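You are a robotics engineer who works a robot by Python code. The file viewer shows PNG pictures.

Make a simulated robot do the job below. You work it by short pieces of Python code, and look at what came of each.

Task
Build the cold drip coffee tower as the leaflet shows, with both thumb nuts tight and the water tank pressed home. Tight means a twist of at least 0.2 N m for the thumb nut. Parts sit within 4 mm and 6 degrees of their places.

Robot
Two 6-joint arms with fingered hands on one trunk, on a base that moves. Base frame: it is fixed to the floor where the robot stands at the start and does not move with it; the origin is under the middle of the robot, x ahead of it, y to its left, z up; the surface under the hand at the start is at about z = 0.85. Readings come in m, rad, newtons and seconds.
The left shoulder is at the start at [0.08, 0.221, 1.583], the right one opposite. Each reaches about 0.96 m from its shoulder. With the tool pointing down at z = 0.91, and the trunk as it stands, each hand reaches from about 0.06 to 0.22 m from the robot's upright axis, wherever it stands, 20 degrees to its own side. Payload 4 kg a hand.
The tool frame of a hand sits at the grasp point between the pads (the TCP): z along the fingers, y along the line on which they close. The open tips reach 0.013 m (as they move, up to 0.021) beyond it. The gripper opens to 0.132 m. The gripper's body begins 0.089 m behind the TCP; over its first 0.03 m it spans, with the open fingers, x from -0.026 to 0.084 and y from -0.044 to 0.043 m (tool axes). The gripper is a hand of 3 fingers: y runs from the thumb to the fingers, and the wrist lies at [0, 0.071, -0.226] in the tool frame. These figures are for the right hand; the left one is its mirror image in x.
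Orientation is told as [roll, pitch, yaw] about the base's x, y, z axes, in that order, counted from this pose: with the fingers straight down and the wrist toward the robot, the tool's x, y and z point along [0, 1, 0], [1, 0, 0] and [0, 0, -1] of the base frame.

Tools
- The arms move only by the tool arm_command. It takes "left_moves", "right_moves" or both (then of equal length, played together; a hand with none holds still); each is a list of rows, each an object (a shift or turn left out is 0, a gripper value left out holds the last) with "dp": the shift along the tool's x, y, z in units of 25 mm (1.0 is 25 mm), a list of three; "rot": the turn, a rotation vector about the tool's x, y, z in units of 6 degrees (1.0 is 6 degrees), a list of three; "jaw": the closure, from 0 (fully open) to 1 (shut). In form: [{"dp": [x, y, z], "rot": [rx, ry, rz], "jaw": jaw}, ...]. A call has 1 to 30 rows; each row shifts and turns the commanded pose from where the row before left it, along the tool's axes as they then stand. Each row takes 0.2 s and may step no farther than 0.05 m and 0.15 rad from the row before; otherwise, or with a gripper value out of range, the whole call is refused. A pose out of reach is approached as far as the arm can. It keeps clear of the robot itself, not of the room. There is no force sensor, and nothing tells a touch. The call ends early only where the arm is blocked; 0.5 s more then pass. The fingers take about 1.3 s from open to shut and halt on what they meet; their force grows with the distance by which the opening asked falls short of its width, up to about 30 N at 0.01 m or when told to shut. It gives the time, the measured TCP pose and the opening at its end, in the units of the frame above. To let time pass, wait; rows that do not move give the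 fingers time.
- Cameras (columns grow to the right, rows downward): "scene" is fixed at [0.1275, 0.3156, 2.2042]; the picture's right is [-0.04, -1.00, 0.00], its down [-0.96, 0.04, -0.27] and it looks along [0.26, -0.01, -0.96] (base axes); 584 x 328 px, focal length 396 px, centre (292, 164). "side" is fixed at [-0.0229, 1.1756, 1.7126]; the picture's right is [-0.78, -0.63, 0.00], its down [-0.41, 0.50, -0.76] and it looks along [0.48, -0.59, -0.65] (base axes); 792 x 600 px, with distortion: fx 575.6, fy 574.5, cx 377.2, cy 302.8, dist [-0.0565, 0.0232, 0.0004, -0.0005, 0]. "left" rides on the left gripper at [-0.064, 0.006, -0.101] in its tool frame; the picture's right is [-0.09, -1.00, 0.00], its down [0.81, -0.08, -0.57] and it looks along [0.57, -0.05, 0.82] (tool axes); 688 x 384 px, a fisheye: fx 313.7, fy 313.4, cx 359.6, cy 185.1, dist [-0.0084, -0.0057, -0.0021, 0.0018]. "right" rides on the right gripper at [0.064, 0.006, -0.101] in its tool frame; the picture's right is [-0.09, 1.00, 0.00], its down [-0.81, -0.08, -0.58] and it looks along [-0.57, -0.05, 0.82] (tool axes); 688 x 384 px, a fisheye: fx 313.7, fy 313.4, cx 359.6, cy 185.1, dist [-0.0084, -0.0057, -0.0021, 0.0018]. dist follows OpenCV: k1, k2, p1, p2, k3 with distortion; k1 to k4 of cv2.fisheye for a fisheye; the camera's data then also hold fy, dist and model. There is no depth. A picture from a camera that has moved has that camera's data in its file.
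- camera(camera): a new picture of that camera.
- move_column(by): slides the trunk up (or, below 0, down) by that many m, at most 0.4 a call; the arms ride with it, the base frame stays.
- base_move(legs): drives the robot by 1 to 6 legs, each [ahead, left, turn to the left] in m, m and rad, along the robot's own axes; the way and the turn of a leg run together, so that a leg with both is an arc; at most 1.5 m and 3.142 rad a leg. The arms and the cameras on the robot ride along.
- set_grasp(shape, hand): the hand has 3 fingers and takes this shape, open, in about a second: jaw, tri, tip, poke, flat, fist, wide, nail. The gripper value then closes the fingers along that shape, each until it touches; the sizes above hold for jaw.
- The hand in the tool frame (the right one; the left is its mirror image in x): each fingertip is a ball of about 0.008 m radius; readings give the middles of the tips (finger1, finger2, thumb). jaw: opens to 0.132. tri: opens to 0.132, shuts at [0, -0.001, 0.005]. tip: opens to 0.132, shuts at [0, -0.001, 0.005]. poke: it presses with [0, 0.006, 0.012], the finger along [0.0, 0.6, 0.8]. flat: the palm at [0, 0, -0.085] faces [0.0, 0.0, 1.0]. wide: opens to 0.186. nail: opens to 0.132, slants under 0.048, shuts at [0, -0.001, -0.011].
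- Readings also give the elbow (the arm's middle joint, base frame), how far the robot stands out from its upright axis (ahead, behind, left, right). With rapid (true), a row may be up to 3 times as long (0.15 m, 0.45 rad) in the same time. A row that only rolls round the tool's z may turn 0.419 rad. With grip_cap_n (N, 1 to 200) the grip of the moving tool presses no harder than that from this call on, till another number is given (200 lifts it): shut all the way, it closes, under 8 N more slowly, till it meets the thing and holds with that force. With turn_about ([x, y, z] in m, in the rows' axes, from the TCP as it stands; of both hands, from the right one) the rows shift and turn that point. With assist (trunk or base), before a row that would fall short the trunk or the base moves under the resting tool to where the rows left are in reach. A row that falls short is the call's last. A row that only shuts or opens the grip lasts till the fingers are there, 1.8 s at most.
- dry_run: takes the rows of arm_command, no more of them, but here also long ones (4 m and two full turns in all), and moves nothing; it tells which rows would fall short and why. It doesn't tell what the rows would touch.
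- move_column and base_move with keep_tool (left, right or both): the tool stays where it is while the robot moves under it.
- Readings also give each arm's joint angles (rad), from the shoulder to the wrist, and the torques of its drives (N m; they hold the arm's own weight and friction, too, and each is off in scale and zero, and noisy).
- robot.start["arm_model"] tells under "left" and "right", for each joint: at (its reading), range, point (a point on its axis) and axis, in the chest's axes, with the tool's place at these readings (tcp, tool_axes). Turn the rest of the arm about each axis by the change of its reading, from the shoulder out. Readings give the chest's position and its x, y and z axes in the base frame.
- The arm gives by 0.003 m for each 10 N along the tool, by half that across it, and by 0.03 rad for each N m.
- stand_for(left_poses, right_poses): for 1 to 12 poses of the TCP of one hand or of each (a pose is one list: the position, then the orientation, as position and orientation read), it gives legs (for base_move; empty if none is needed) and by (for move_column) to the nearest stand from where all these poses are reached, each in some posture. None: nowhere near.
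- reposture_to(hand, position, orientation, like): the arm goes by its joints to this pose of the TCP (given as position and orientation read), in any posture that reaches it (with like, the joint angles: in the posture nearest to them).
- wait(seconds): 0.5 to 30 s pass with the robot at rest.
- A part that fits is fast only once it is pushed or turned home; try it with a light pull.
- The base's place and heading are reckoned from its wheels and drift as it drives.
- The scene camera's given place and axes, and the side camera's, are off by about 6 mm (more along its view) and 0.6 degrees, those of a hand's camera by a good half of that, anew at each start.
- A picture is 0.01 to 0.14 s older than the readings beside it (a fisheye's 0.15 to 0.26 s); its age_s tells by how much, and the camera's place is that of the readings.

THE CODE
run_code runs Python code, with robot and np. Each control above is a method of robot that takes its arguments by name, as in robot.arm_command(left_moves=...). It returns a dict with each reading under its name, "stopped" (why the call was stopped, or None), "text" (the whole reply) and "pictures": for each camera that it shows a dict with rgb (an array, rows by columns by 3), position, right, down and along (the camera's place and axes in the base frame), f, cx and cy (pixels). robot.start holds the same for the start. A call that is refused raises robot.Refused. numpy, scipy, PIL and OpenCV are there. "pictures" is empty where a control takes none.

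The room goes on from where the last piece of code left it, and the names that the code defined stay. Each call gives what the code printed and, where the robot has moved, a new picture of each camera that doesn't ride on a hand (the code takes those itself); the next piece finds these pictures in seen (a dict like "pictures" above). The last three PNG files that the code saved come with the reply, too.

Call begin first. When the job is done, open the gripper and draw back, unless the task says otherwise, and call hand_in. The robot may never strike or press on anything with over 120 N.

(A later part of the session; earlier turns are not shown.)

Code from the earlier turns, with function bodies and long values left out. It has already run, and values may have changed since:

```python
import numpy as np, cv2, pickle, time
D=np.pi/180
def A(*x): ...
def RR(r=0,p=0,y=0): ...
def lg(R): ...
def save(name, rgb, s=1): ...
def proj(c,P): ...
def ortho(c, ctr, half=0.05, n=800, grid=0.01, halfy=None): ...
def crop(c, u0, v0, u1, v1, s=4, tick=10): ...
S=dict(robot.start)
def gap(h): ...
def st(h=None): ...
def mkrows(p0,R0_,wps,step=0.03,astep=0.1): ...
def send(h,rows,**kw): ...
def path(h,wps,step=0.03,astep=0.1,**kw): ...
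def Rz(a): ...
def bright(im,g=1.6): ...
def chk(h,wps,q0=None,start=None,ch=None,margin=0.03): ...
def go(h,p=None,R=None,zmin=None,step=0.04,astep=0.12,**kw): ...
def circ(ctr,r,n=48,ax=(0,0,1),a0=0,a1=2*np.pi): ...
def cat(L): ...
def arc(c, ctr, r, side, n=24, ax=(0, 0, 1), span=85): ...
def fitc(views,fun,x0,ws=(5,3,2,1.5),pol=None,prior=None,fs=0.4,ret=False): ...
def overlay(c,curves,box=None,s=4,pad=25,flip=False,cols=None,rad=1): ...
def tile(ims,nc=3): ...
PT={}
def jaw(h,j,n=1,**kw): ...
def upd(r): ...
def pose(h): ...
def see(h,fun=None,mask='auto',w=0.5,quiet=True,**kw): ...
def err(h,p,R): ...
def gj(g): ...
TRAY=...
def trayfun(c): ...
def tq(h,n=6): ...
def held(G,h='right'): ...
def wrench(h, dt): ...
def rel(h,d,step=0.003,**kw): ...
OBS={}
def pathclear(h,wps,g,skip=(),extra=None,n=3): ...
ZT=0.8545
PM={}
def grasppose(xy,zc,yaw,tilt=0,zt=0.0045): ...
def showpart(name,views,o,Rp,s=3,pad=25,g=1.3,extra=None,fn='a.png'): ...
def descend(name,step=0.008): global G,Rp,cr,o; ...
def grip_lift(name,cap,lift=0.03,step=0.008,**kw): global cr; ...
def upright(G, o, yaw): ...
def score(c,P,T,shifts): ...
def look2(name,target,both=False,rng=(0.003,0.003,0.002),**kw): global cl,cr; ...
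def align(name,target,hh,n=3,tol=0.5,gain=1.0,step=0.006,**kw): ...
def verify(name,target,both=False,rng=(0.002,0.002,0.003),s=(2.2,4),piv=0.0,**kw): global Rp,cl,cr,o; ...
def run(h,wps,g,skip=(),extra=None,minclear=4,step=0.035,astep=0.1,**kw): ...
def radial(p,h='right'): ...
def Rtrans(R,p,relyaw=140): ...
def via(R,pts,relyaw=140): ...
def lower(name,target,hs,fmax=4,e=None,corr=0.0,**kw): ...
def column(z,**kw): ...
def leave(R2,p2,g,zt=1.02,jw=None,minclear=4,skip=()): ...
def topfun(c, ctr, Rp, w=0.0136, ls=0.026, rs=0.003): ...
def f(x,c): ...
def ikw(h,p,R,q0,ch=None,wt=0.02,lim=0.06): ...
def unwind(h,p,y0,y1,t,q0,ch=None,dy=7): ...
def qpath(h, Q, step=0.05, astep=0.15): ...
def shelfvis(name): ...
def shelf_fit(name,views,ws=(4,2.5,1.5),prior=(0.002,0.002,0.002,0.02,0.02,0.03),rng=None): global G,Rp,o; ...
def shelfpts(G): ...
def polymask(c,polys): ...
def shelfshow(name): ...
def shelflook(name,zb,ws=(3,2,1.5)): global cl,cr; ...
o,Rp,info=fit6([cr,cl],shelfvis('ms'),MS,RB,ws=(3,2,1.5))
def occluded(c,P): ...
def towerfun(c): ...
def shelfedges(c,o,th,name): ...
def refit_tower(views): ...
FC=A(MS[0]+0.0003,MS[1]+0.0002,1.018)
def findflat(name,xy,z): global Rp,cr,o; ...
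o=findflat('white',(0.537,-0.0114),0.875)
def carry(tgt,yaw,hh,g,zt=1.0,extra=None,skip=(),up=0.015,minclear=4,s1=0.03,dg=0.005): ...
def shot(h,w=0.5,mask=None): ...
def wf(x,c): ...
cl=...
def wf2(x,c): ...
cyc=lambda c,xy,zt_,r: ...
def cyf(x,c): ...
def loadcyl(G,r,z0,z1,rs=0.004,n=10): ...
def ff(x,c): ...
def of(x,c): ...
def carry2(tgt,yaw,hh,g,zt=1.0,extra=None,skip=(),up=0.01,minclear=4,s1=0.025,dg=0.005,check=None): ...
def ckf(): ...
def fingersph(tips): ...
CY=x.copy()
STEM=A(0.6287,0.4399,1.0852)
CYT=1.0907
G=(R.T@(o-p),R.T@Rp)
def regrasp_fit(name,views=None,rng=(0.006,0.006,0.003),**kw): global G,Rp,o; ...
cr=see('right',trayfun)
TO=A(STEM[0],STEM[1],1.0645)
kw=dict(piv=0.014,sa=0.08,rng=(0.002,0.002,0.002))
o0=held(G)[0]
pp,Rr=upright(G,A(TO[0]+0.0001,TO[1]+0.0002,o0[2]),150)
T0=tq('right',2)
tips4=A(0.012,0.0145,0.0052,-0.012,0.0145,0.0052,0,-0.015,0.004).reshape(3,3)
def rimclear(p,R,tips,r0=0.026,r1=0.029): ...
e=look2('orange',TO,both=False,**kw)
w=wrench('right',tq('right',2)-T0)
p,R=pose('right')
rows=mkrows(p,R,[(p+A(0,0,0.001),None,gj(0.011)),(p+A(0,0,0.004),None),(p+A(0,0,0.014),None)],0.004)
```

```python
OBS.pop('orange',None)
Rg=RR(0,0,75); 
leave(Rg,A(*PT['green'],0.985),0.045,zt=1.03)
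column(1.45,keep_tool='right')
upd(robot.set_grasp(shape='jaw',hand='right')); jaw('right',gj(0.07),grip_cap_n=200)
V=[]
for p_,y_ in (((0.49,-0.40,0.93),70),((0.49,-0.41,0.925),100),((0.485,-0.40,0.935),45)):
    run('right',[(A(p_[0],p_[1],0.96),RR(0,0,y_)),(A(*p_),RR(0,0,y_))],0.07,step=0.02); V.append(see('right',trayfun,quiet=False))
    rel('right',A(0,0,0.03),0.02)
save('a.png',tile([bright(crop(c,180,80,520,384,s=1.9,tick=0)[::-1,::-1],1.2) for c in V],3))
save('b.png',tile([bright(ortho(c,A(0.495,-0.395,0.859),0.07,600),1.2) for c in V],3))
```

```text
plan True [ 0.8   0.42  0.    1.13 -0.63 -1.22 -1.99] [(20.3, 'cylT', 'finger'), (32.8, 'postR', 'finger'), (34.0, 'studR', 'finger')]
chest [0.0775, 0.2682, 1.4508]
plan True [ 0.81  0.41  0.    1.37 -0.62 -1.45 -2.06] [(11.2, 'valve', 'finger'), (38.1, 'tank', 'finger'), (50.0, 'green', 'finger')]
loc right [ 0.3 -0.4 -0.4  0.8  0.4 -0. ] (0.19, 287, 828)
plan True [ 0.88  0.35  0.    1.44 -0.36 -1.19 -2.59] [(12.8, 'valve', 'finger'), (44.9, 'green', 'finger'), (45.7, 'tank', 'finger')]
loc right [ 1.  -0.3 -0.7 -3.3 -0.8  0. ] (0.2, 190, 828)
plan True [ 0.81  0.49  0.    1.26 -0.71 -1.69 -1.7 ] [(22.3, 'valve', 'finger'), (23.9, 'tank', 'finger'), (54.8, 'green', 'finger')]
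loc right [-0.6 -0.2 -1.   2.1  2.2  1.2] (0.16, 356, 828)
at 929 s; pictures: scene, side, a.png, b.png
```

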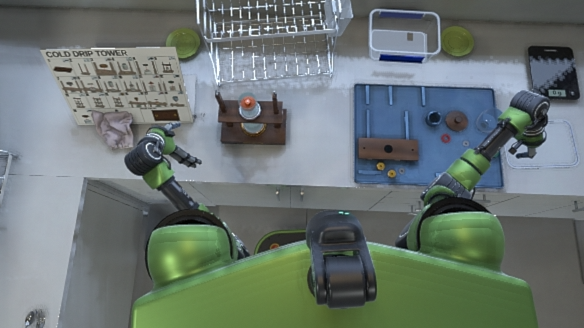

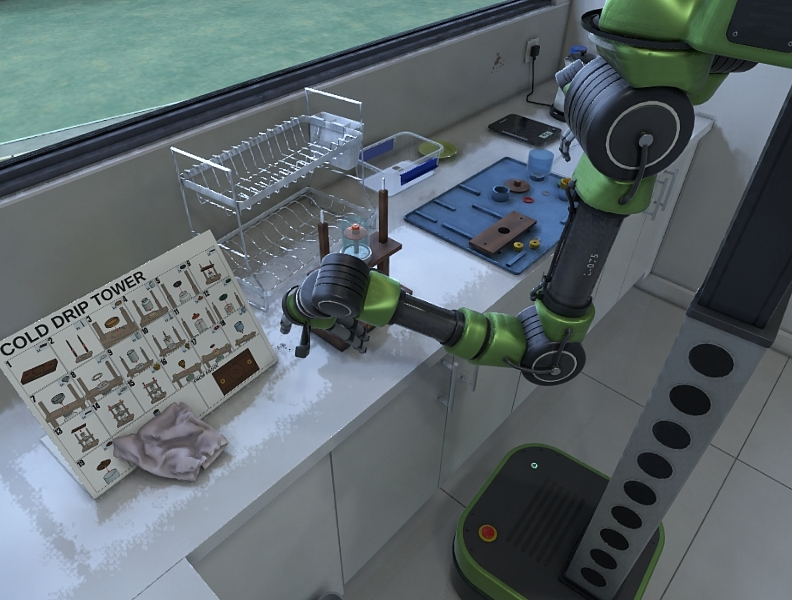

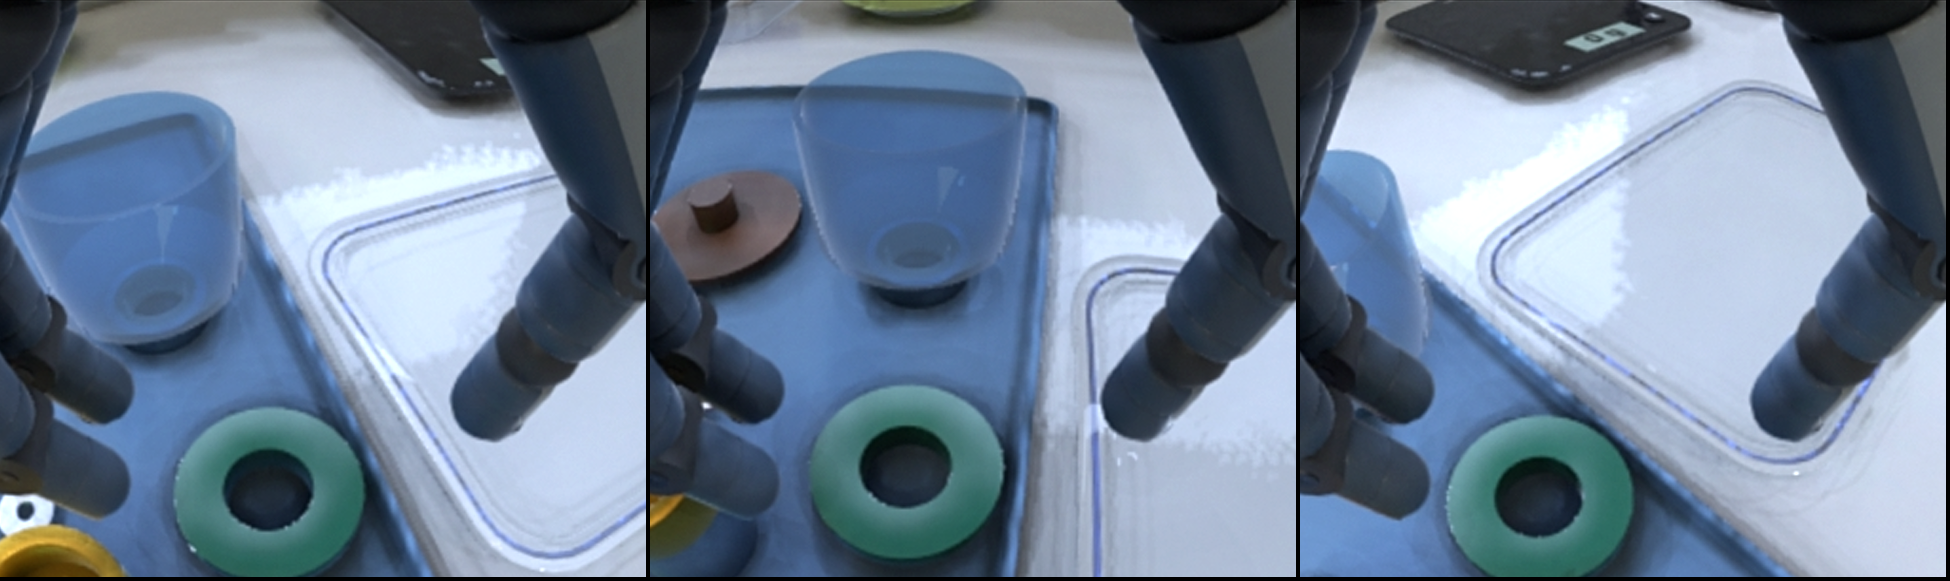

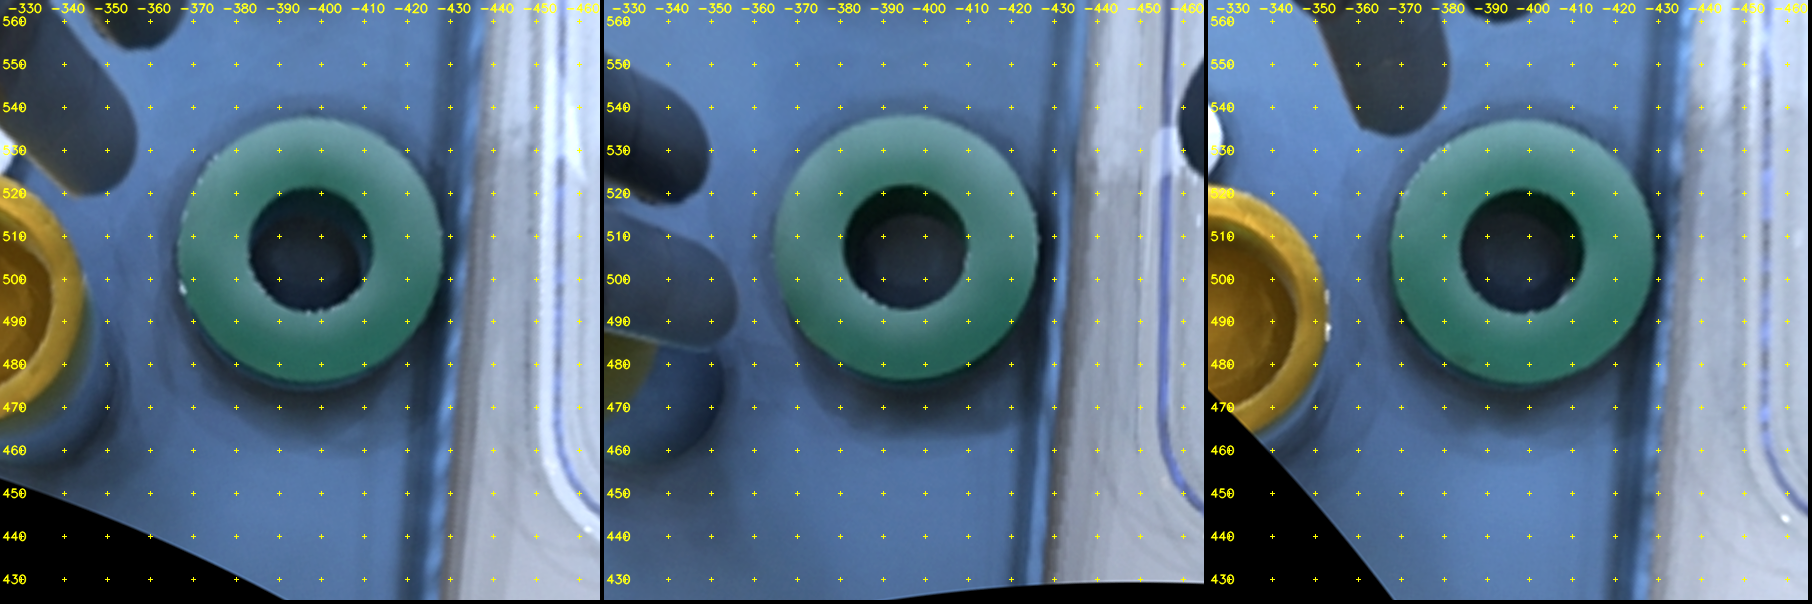

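```python
def gf(x,c):
    ctr=A(x[0],x[1],0); z=lambda h:ctr+A(0,0,h)
    return cat([circ(z(x[2]),x[3],48),circ(z(x[2]),x[4],32)])
xg,info=fitc(V,gf,[*PT['green'],0.867,0.0293,0.0136],ws=(3,2,1.5),prior=[0.002,0.002,0.002,0.001,0.001]); print(xg,info)
upd(robot.set_grasp(shape='poke',hand='right')); print(S['right_fingertips'],gap('right'))
c=see('right',trayfun,mask=None)
save('a.png',bright(crop(c,60,0,688,384,s=2,tick=0)[::-1,::-1],1.2)); st('right')
```

```text
[ 0.5036 -0.3963  0.8667  0.0294  0.0137] (0.13, 233, 240)
[[0.012, 0.0114, -0.0199], [-0.0118, 0.013, -0.0189], [-0.0005, 0.0249, -0.01]] 0.0001
right p [ 0.4843 -0.4015  0.9642] rpy [ 0.1 -0.  45.3] gap 0.0001 q [0.819, 0.485, 0.0, 1.356, -0.712, -1.754, -1.77] t 930.8 stopped None
at 931 s; pictures: scene, side, a.png
```

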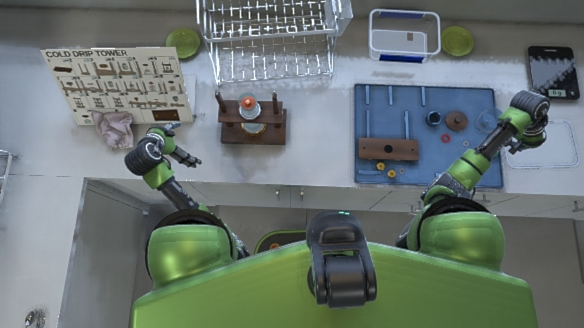

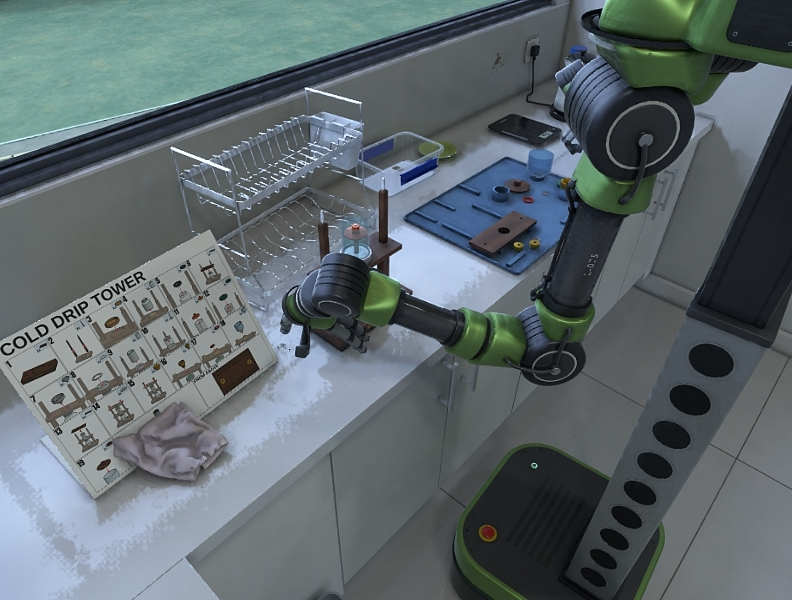

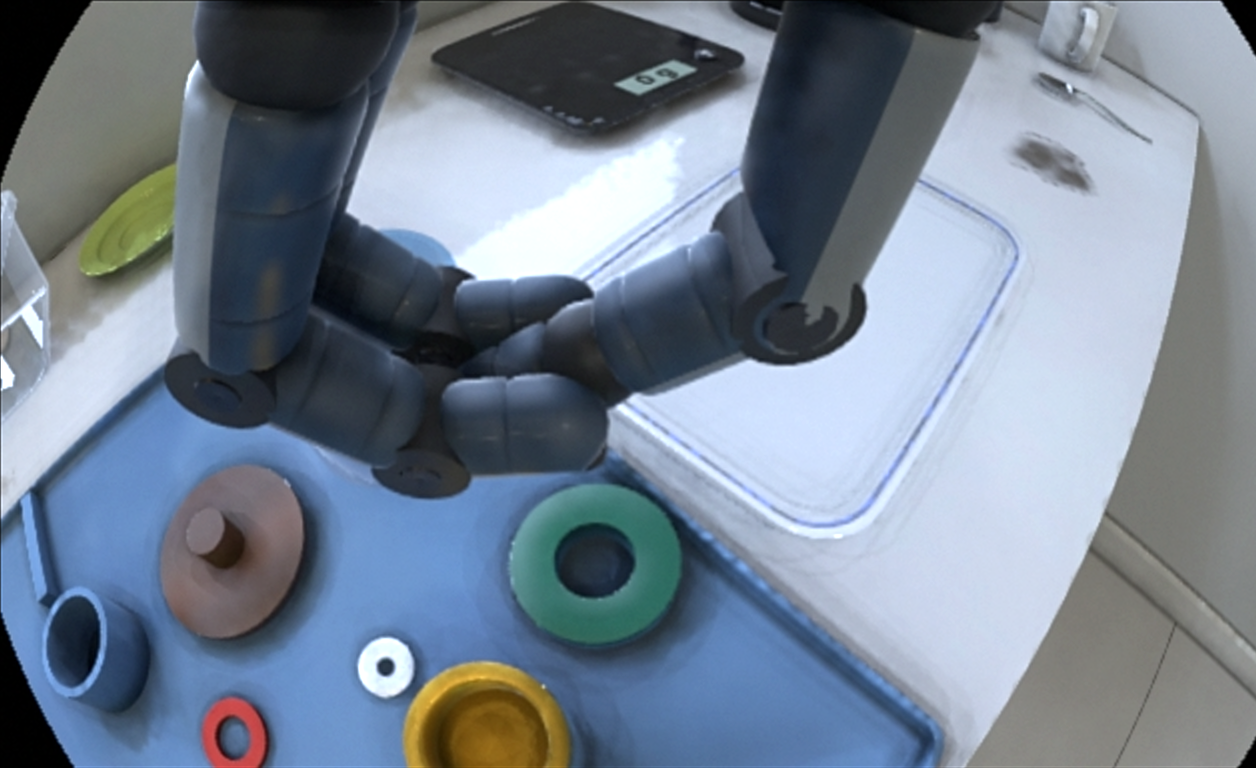

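```python
r=upd(robot.wait(seconds=1.0)); print(S['right_fingertips'],gap('right')); 
c=see('right',trayfun,mask=None)
save('a.png',bright(crop(c,60,0,688,384,s=2,tick=0)[::-1,::-1],1.2)); print(r['text'][:1500])
```

```text
[[0.0123, 0.0141, -0.0209], [-0.0118, 0.0138, -0.0224], [-0.0003, 0.0261, -0.0145]] 0.0001
time_s: 931.8
left_position: [0.5309, 0.65, 0.9909]
left_orientation: [0.437, 0.001, -2.71]
left_finger_gap: 0.1321
left_shape: jaw
left_fingertips: [[-0.0117, 0.0743, 0.006], [0.0114, 0.0737, 0.0049], [-0.0001, -0.0746, 0.0038]]
left_joint angles: [0.674, -0.038, 0.0, 2.082, -2.642, 1.398, -0.003]
left_joint torques: [0.17, 12.14, 0.76, 5.63, 0.42, -0.47, 0.31]
left_elbow: [0.1729, 0.5041, 1.0756]
right_position: [0.4842, -0.4017, 0.9648]
right_orientation: [0.0, 0.0, 0.789]
right_finger_gap: 0.0001
right_shape: poke
right_fingertips: [[0.0123, 0.0141, -0.0209], [-0.0118, 0.0138, -0.0224], [-0.0003, 0.0261, -0.0145]]
right_joint angles: [0.819, 0.485, 0.0, 1.356, -0.712, -1.754, -1.77]
right_joint torques: [0.16, 20.67, -0.78, 6.76, -0.31, 0.13, 0.09]
right_elbow: [0.3001, -0.0992, 1.1363]
trunk travel left (down, up): [-0.703, 0.137]
robot x, y, heading: [0.0729, 0.2702, 0.008]
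stands out: [0.54, 0.29, 0.5, 0.717]
chest position: [0.0775, 0.2682, 1.4508]
chest axes: [[1.0, 0.0029, -0.0019], [-0.0029, 1.0, 0.0007], [0.0019, -0.0007, 1.0]]
at 932 s; pictures: scene, side, a.png
```

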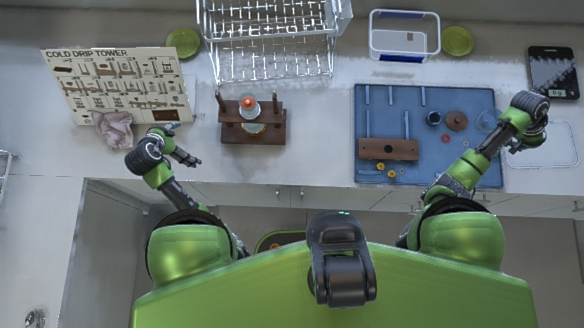

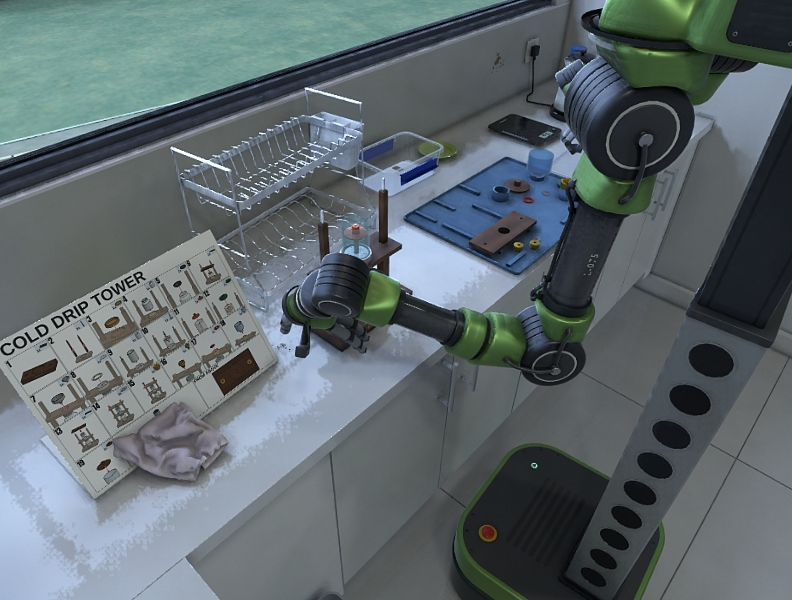

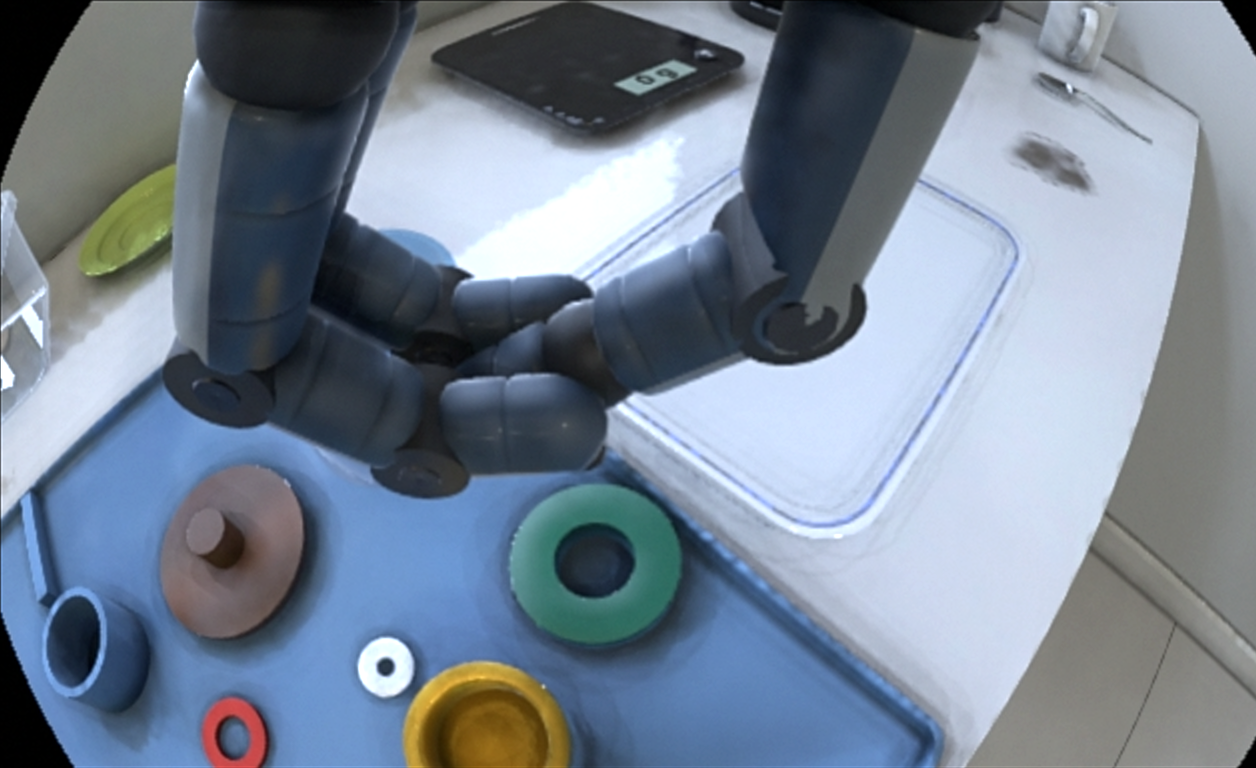

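```python
upd(robot.set_grasp(shape='jaw',hand='right')); upd(robot.wait(seconds=0.5)); print(S['right_fingertips'],gap('right'))
jaw('right',gj(0.021)); upd(robot.wait(seconds=0.5)); print(S['right_fingertips'],gap('right'))
PT['green']=xg[:2].copy(); PM['green']=[('full',0.0294,0.0122),('full',0.0137,0.0122)]
pg,Rg=grasppose(PT['green'],0.8642,60); pg=pg+Rg@A(0,0.0212,0)
G2=A(0.474,-0.393); p2,R2=grasppose(G2,0.8642,32); p2=p2+R2@A(0,0.0212,0)
run('right',[(A(pg[0],pg[1],0.96),Rg),(pg+A(0,0,0.02),Rg)],0.021,step=0.015)
print(pathclear('right',[(pg,Rg),(p2,R2)],0.021,skip=['green']),chk('right',[(pg,Rg),(p2,R2)]))
cr=see('right',trayfun,quiet=False); print(err('right',pg+A(0,0,0.02),Rg))
showpart('green',[cr],A(*PT['green'],ZT),np.eye(3),s=3,pad=70)
```

```text
[[0.012, 0.0745, 0.0047], [-0.0124, 0.0747, 0.0046], [0.0002, -0.0739, 0.0048]] 0.1319
[[0.0114, 0.0182, 0.0052], [-0.0113, 0.0181, 0.0055], [0.0, -0.0206, 0.0055]] 0.02
plan True [ 0.75  0.44  0.    1.2  -0.68 -1.48 -1.78] [(9.5, 'green', 'finger'), (12.5, 'valve', 'finger'), (17.7, 'tank', 'finger')]
[(8.7, 'valve', 'finger'), (13.5, 'tank', 'finger'), (19.2, 'w2', 'finger')] (np.True_, array([ 0.7789,  0.5196,  0.    ,  1.0142, -0.6831, -1.694 , -1.3654]))
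loc right [ 0.  -0.  -0.5  1.2  2.1  2.3] (0.22, 295, 828)
(array([-1.0224, -0.3878,  0.0511]), array([-0.1561, -0.0091, -0.0558]))
at 939 s; pictures: scene, side, a.png
```

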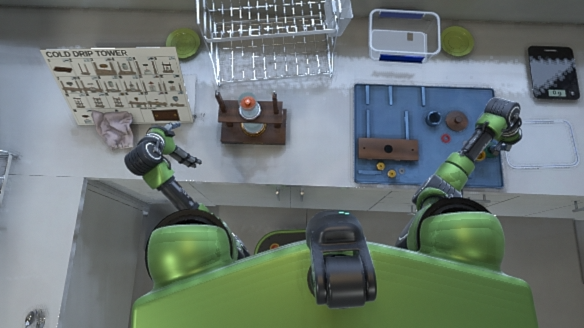

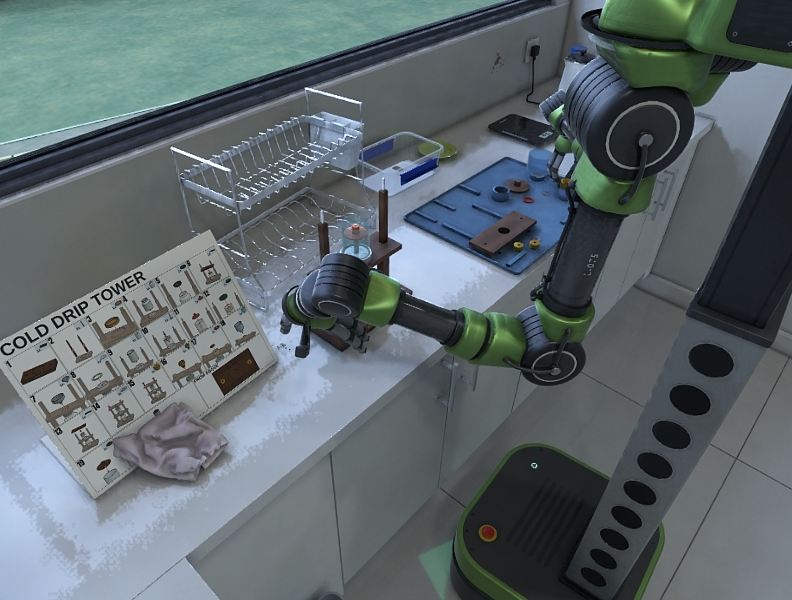

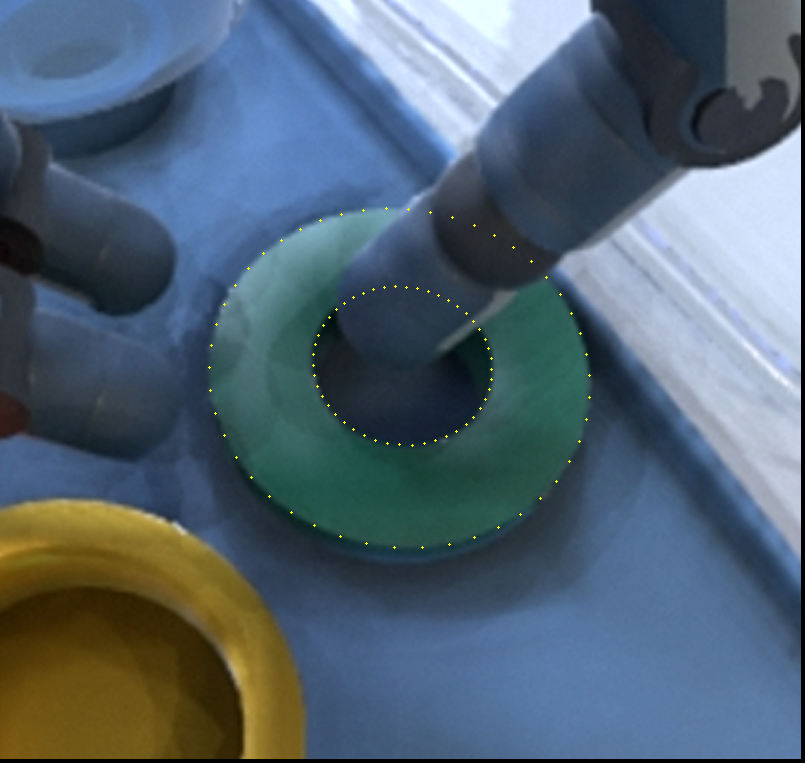

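```python
c0=cr
run('right',[(pg+A(0,0,0.07),Rg),(A(0.43,-0.41,0.94),RR(0,0,80)),(A(0.42,-0.405,0.885),RR(0,0,85))],0.021,step=0.02,skip=['green'])
cr=see('right',trayfun,quiet=False)
gc=PT['green']
def cs(c): return [circ(A(*gc,0.8667),0.0294,60),arc(c,A(*gc,0.8617),0.0294,1,15),arc(c,A(*gc,0.8535),0.0294,1,15)]
U=proj(cr,circ(A(*gc,0.86),0.04)[0]); box=(*(U.min(0)-5),*(U.max(0)+5))
save('a.png',tile([bright(overlay(cr,cs(cr),box=box,s=6,flip=True),1.5),bright(overlay(cr,[],box=box,s=6,flip=True),1.6)],2))
```

```text
plan True [ 0.95  0.24  0.    1.48 -0.47 -1.2  -2.38] [(13.0, 'valve', 'finger'), (17.2, 'tank', 'finger'), (42.1, 'w2', 'finger')]
loc right [ 0.1 -0.1  0.  -1.6 -0.6 -0.5] (0.16, 74, 828)
at 943 s; pictures: scene, side, a.png
```

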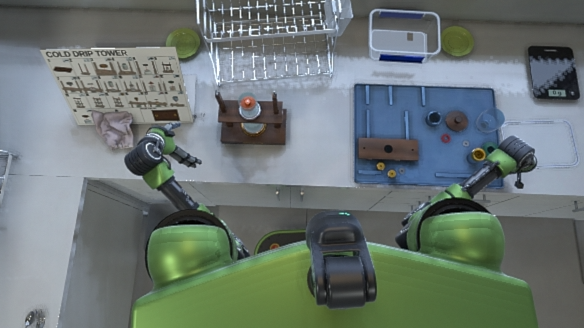

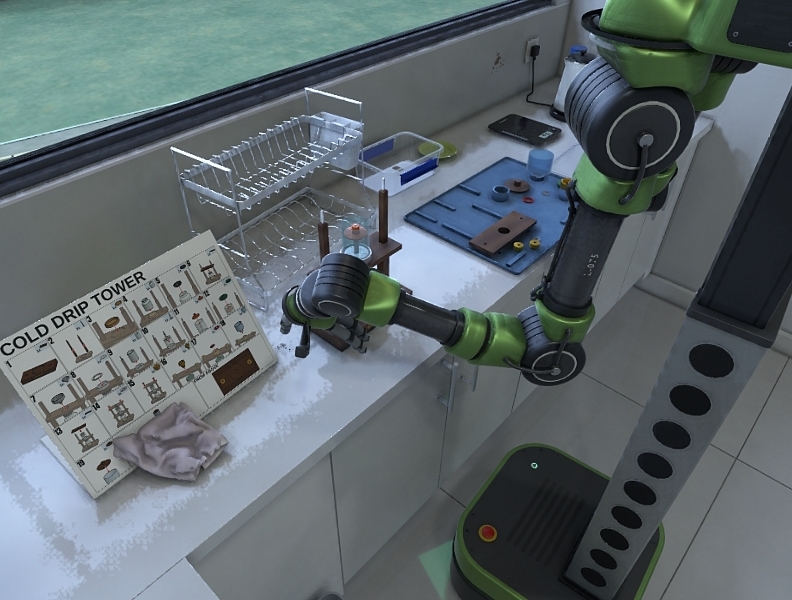

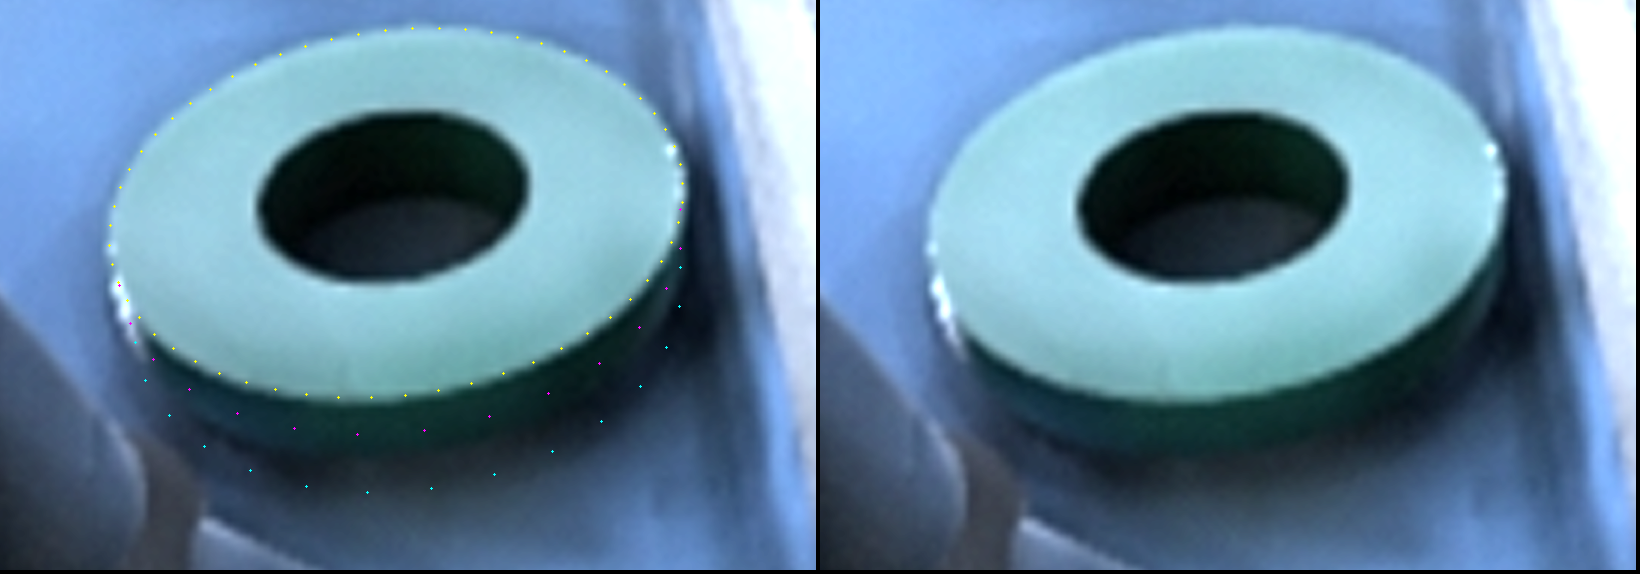

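```python
run('right',[(A(0.43,-0.41,0.94),RR(0,0,80)),(pg+A(0,0,0.07),Rg),(pg+A(0,0,0.02),Rg)],0.021,step=0.02,skip=['green'])
cr=see('right',trayfun); e=err('right',pg+A(0,0,0.02),Rg)[0]; print(e)
go('right',pg,Rg,step=0.005); cr=see('right',trayfun); print(err('right',pg,Rg))
showpart('green',[cr],A(*PT['green'],ZT),np.eye(3),s=3,pad=50,fn='b.png')
TRAY.pop('green',None); OBS.pop('green',None)
p,R=pose('right'); G=(R.T@(A(*PT['green'],ZT)-p),R.T)
jaw('right',1.0,grip_cap_n=6); print(gap('right'),S['right_fingertips'])
path('right',[(p+A(0,0,0.002),None),(p2+A(0,0,0.002),R2),(p2+A(0,0,0.0003),R2)],0.004,0.06)
cr=see('right',trayfun); regrasp_fit('green',piv=0.01,sa=0.1,rng=(0.004,0.004,0.003)); print(o,gap('right'))
showpart('green',[cr],o,Rp,s=3,pad=50)
```

```text
plan True [ 0.75  0.45  0.    1.19 -0.68 -1.48 -1.78] [(12.5, 'valve', 'finger'), (17.7, 'tank', 'finger'), (33.4, 'w2', 'finger')]
[-0.794  -0.1053  0.4506]
(array([ 0.3169, -0.1605, -0.3364]), array([0.0542, 0.2228, 0.1855]))
0.0091 [[0.0115, 0.0122, 0.0047], [-0.0121, 0.0132, 0.0063], [-0.0001, -0.0133, 0.0044]]
green in-hand change [1.12 0.45 0.13] tilt [ 0.18 -0.37] (0.36, 35, 96)
[ 0.4737 -0.3923  0.8546] 0.0103
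at 952 s; pictures: scene, side, b.png, a.png
```

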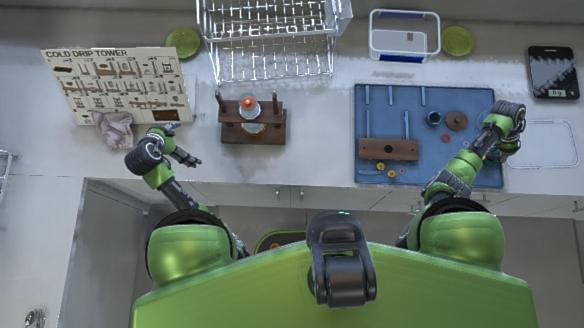

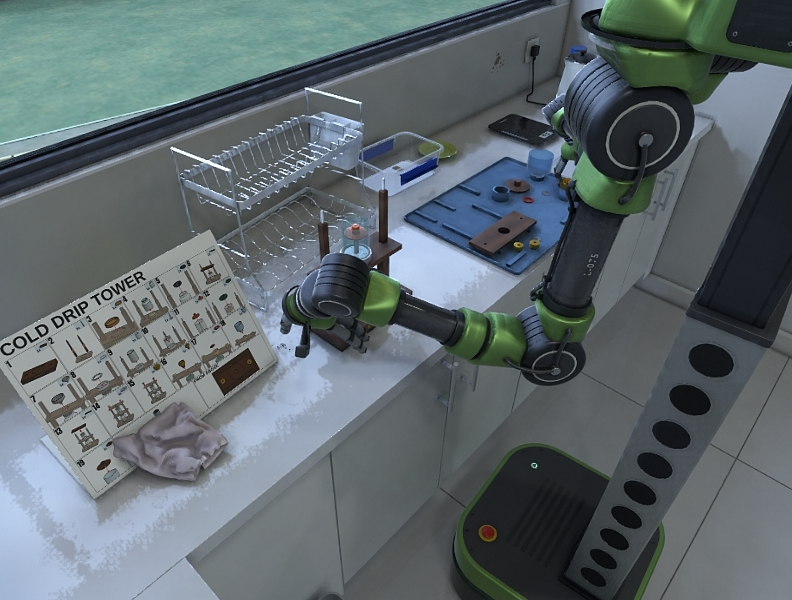

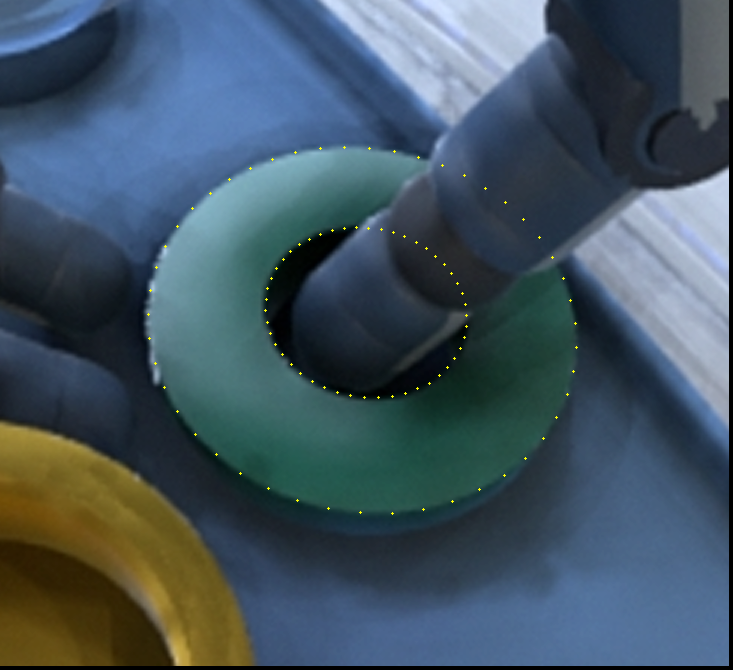

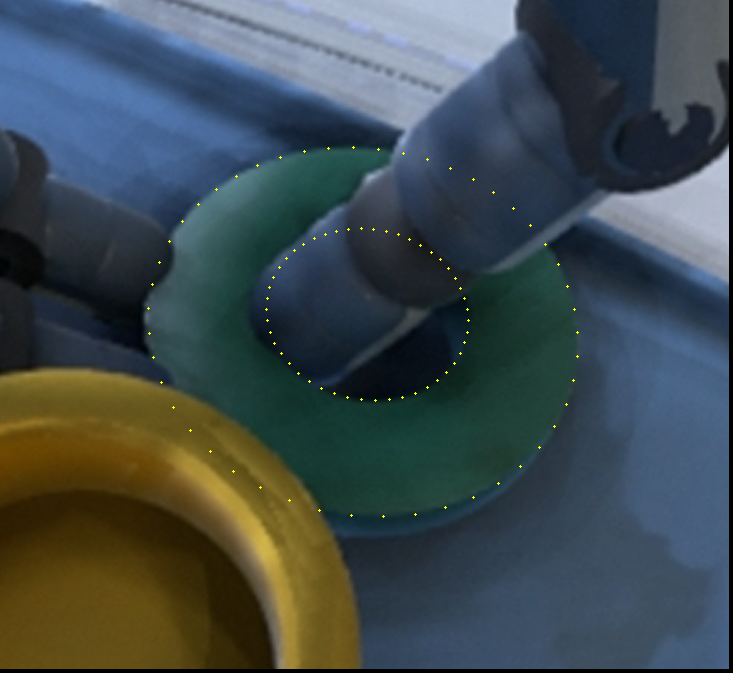

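```python
jaw('right',gj(0.020)); rel('right',A(0,0,0.022),0.006)
PT['green']=o[:2].copy()
pg,Rg=grasppose(PT['green'],0.8635,30)
run('right',[(pg+A(0,0,0.024),Rg),(pg+A(0,0,0.024),Rg,gj(0.066))],0.066,step=0.008)
upd(robot.wait(seconds=0.5))
o=findflat('green',PT['green'],ZT); PT['green']=o[:2].copy()
pg,Rg=grasppose(PT['green'],0.8635,30); pg=pg-Rg@A(0,0.001,0)
print(pathclear('right',[(pg,Rg)],0.066))
descend('green',step=0.006)
e=err('right',pg,Rg)[0]
if np.linalg.norm(e)>0.9: rel('right',e/1000); cr=see('right',trayfun); print(err('right',pg,Rg))
p,R=pose('right'); G=(R.T@(o-p),R.T@Rp); print(G[0],S['right_fingertips'])
showpart('green',[cr],o,Rp,s=3,pad=60)
```

```text
plan True [ 0.82  0.5   0.    1.11 -0.69 -1.75 -1.42] [(9.5, 'valve', 'finger'), (15.3, 'tank', 'finger'), (36.0, 'w2', 'finger')]
loc right [ 0.  -0.4  0.2  1.4  2.4  1.3] (0.17, 209, 740)
green [ 0.4737 -0.3923  0.8545] (0.24, 87, 96)
[(9.3, 'valve', 'finger'), (22.3, 'tank', 'finger'), (32.2, 'w2', 'finger')]
loc right [-0.4 -0.1 -0.   1.4  0.7  0.2] (0.29, 98, 740)
err (array([ 0.6961,  0.522 , -0.315 ]), array([ 0.2416,  0.2437, -0.1009]))
(array([-0.5187, -0.054 , -0.1682]), array([ 0.1037,  0.2801, -0.1035]))
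[0.0003 0.0005 0.0137] [[0.0123, 0.0395, 0.005], [-0.0116, 0.0405, 0.0052], [-0.0003, -0.041, 0.0037]]
at 961 s; pictures: scene, side, a.png
```

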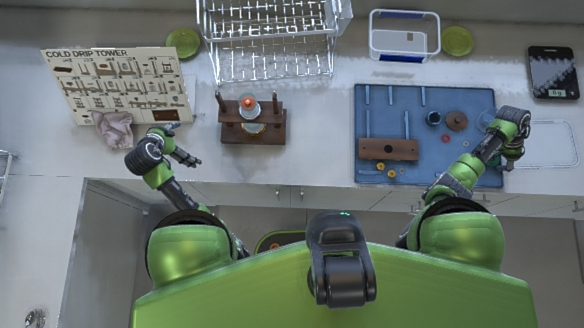

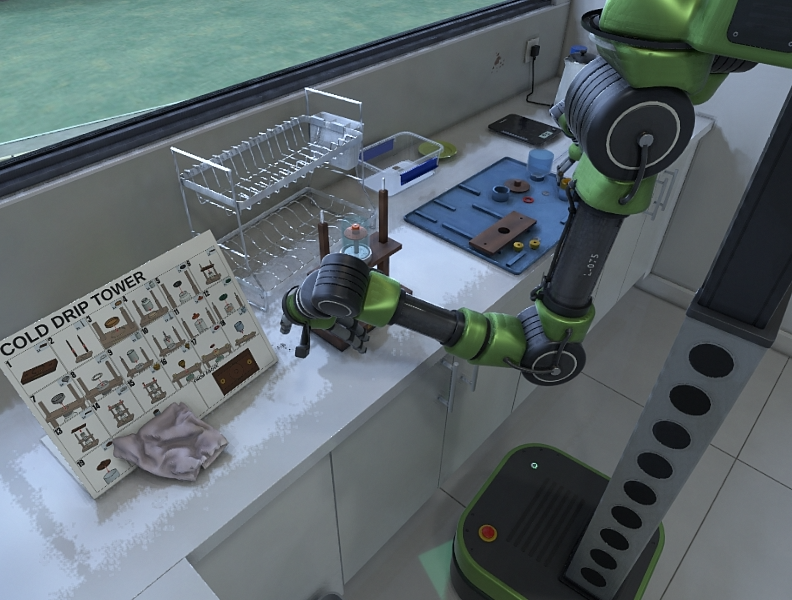

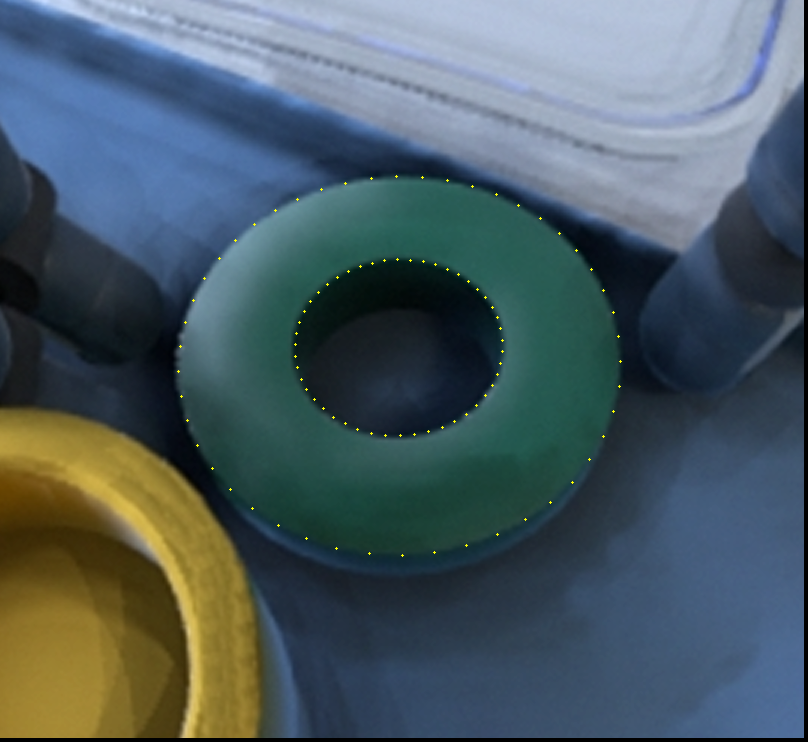

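```python
rel('right',A(0,0,-0.0007)); cr=see('right',trayfun); p,R=pose('right'); G=(R.T@(o-p),R.T@Rp); print(G[0])
grip_lift('green',10,lift=0.015,step=0.005,piv=0.009,sa=0.1,rng=(0.003,0.003,0.003))
upd(robot.wait(seconds=2)); cr=see('right',trayfun); regrasp_fit('green',piv=0.009,sa=0.1,rng=(0.002,0.002,0.002)); print(G[0],S['right_fingertips'])
showpart('green',[cr],o,Rp,s=3,pad=50)
```

```text
[0.0002 0.0004 0.0132]
gap 0.0544 [[0.012, 0.0381, 0.0049], [-0.0122, 0.0337, 0.0047], [0.0, -0.0357, 0.0038]]
gap 0.052
green in-hand change [ 0.87  1.07 -1.27] tilt [ 1.82 -1.26] (0.24, 72, 96)
green in-hand change [-0.09  0.    0.11] tilt [ 1.74 -1.13] (0.23, 74, 96)
[0.001  0.0014 0.012 ] [[0.0117, 0.034, 0.0043], [-0.0123, 0.0332, 0.0056], [0.0, -0.0344, 0.0026]]
at 967 s; pictures: scene, side, a.png
```

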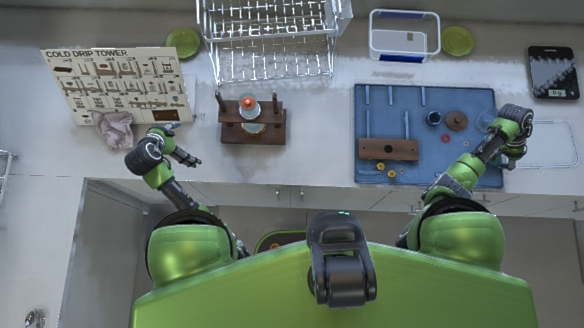

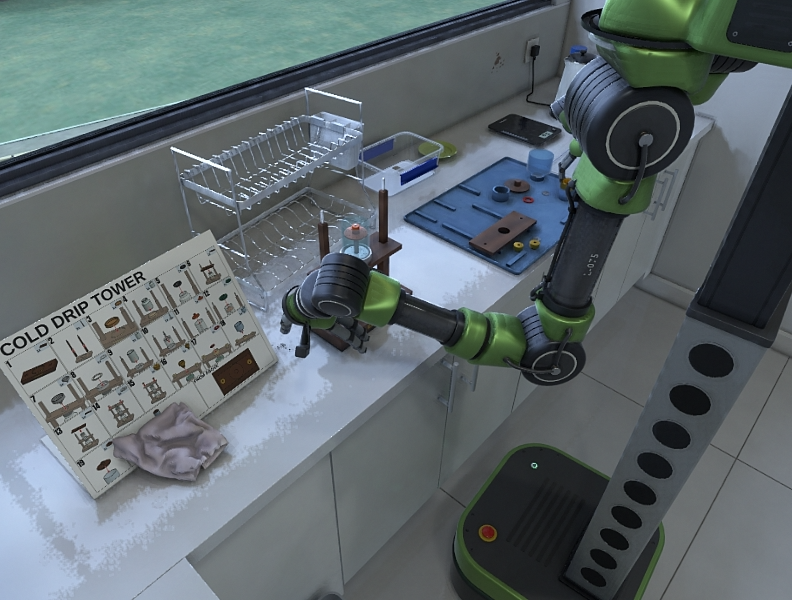

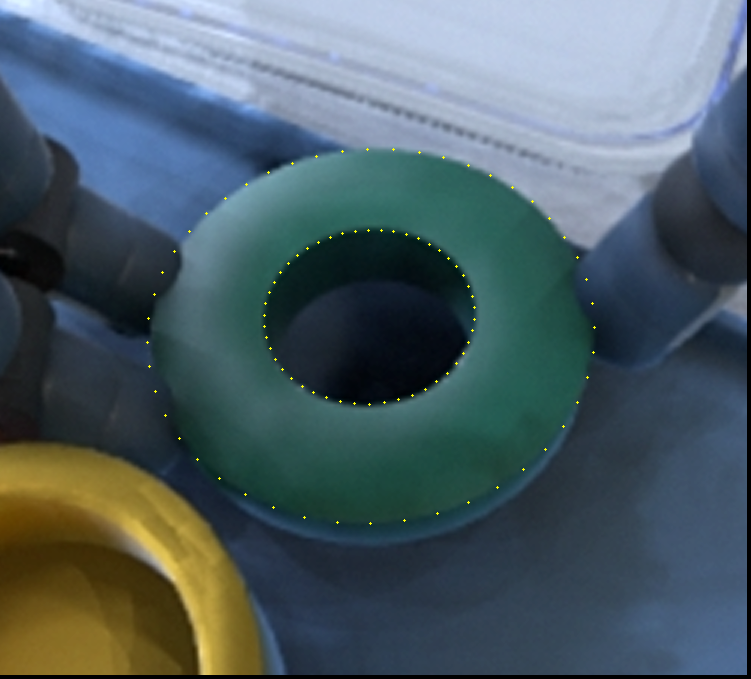

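```python
rel('right',A(0,0,0.09),0.015)
go('right',None,Rz(35)@pose('right')[1],astep=0.08)
column(1.58,keep_tool='right')
TG=A(CY[0]-0.0002,CY[1]-0.0002,1.0855)
carry2(TG,150,0.018,0.052,zt=0.98,extra=loadcyl(G,0.0294,0,0.012))
kw=dict(piv=0.009,sa=0.08,rng=(0.002,0.002,0.002))
e=look2('green',TG,both=False,**kw)
showpart('green',[cr,cl],o,Rp,s=[3.5,8],pad=30,extra=lambda c:[circ(A(CY[0],CY[1],CYT),0.029,60),arc(c,o+Rp[:,2]*0.0052,0.0294,1,15,Rp[:,2]),arc(c,o-Rp[:,2]*0.001,0.0253,1,15,Rp[:,2])],g=1.3)
```

```text
chest [0.0773, 0.2699, 1.5798]
plan True [-0.78  0.61  0.    1.2  -0.64 -1.57 -1.9 ] [(12.5, 'cylT', 'finger'), (36.4, 'postR', 'finger'), (39.6, 'studR', 'finger')]
green in-hand change [ 0.31 -0.9  -0.63] tilt [-0.21 -0.5 ] (0.36, 56, 96)
  offset [ 2.26 -0.56 19.26] loc (0.17, 108, 376) (0.32, 295, 492) gap 0.0517
at 987 s; pictures: scene, side, a.png
```

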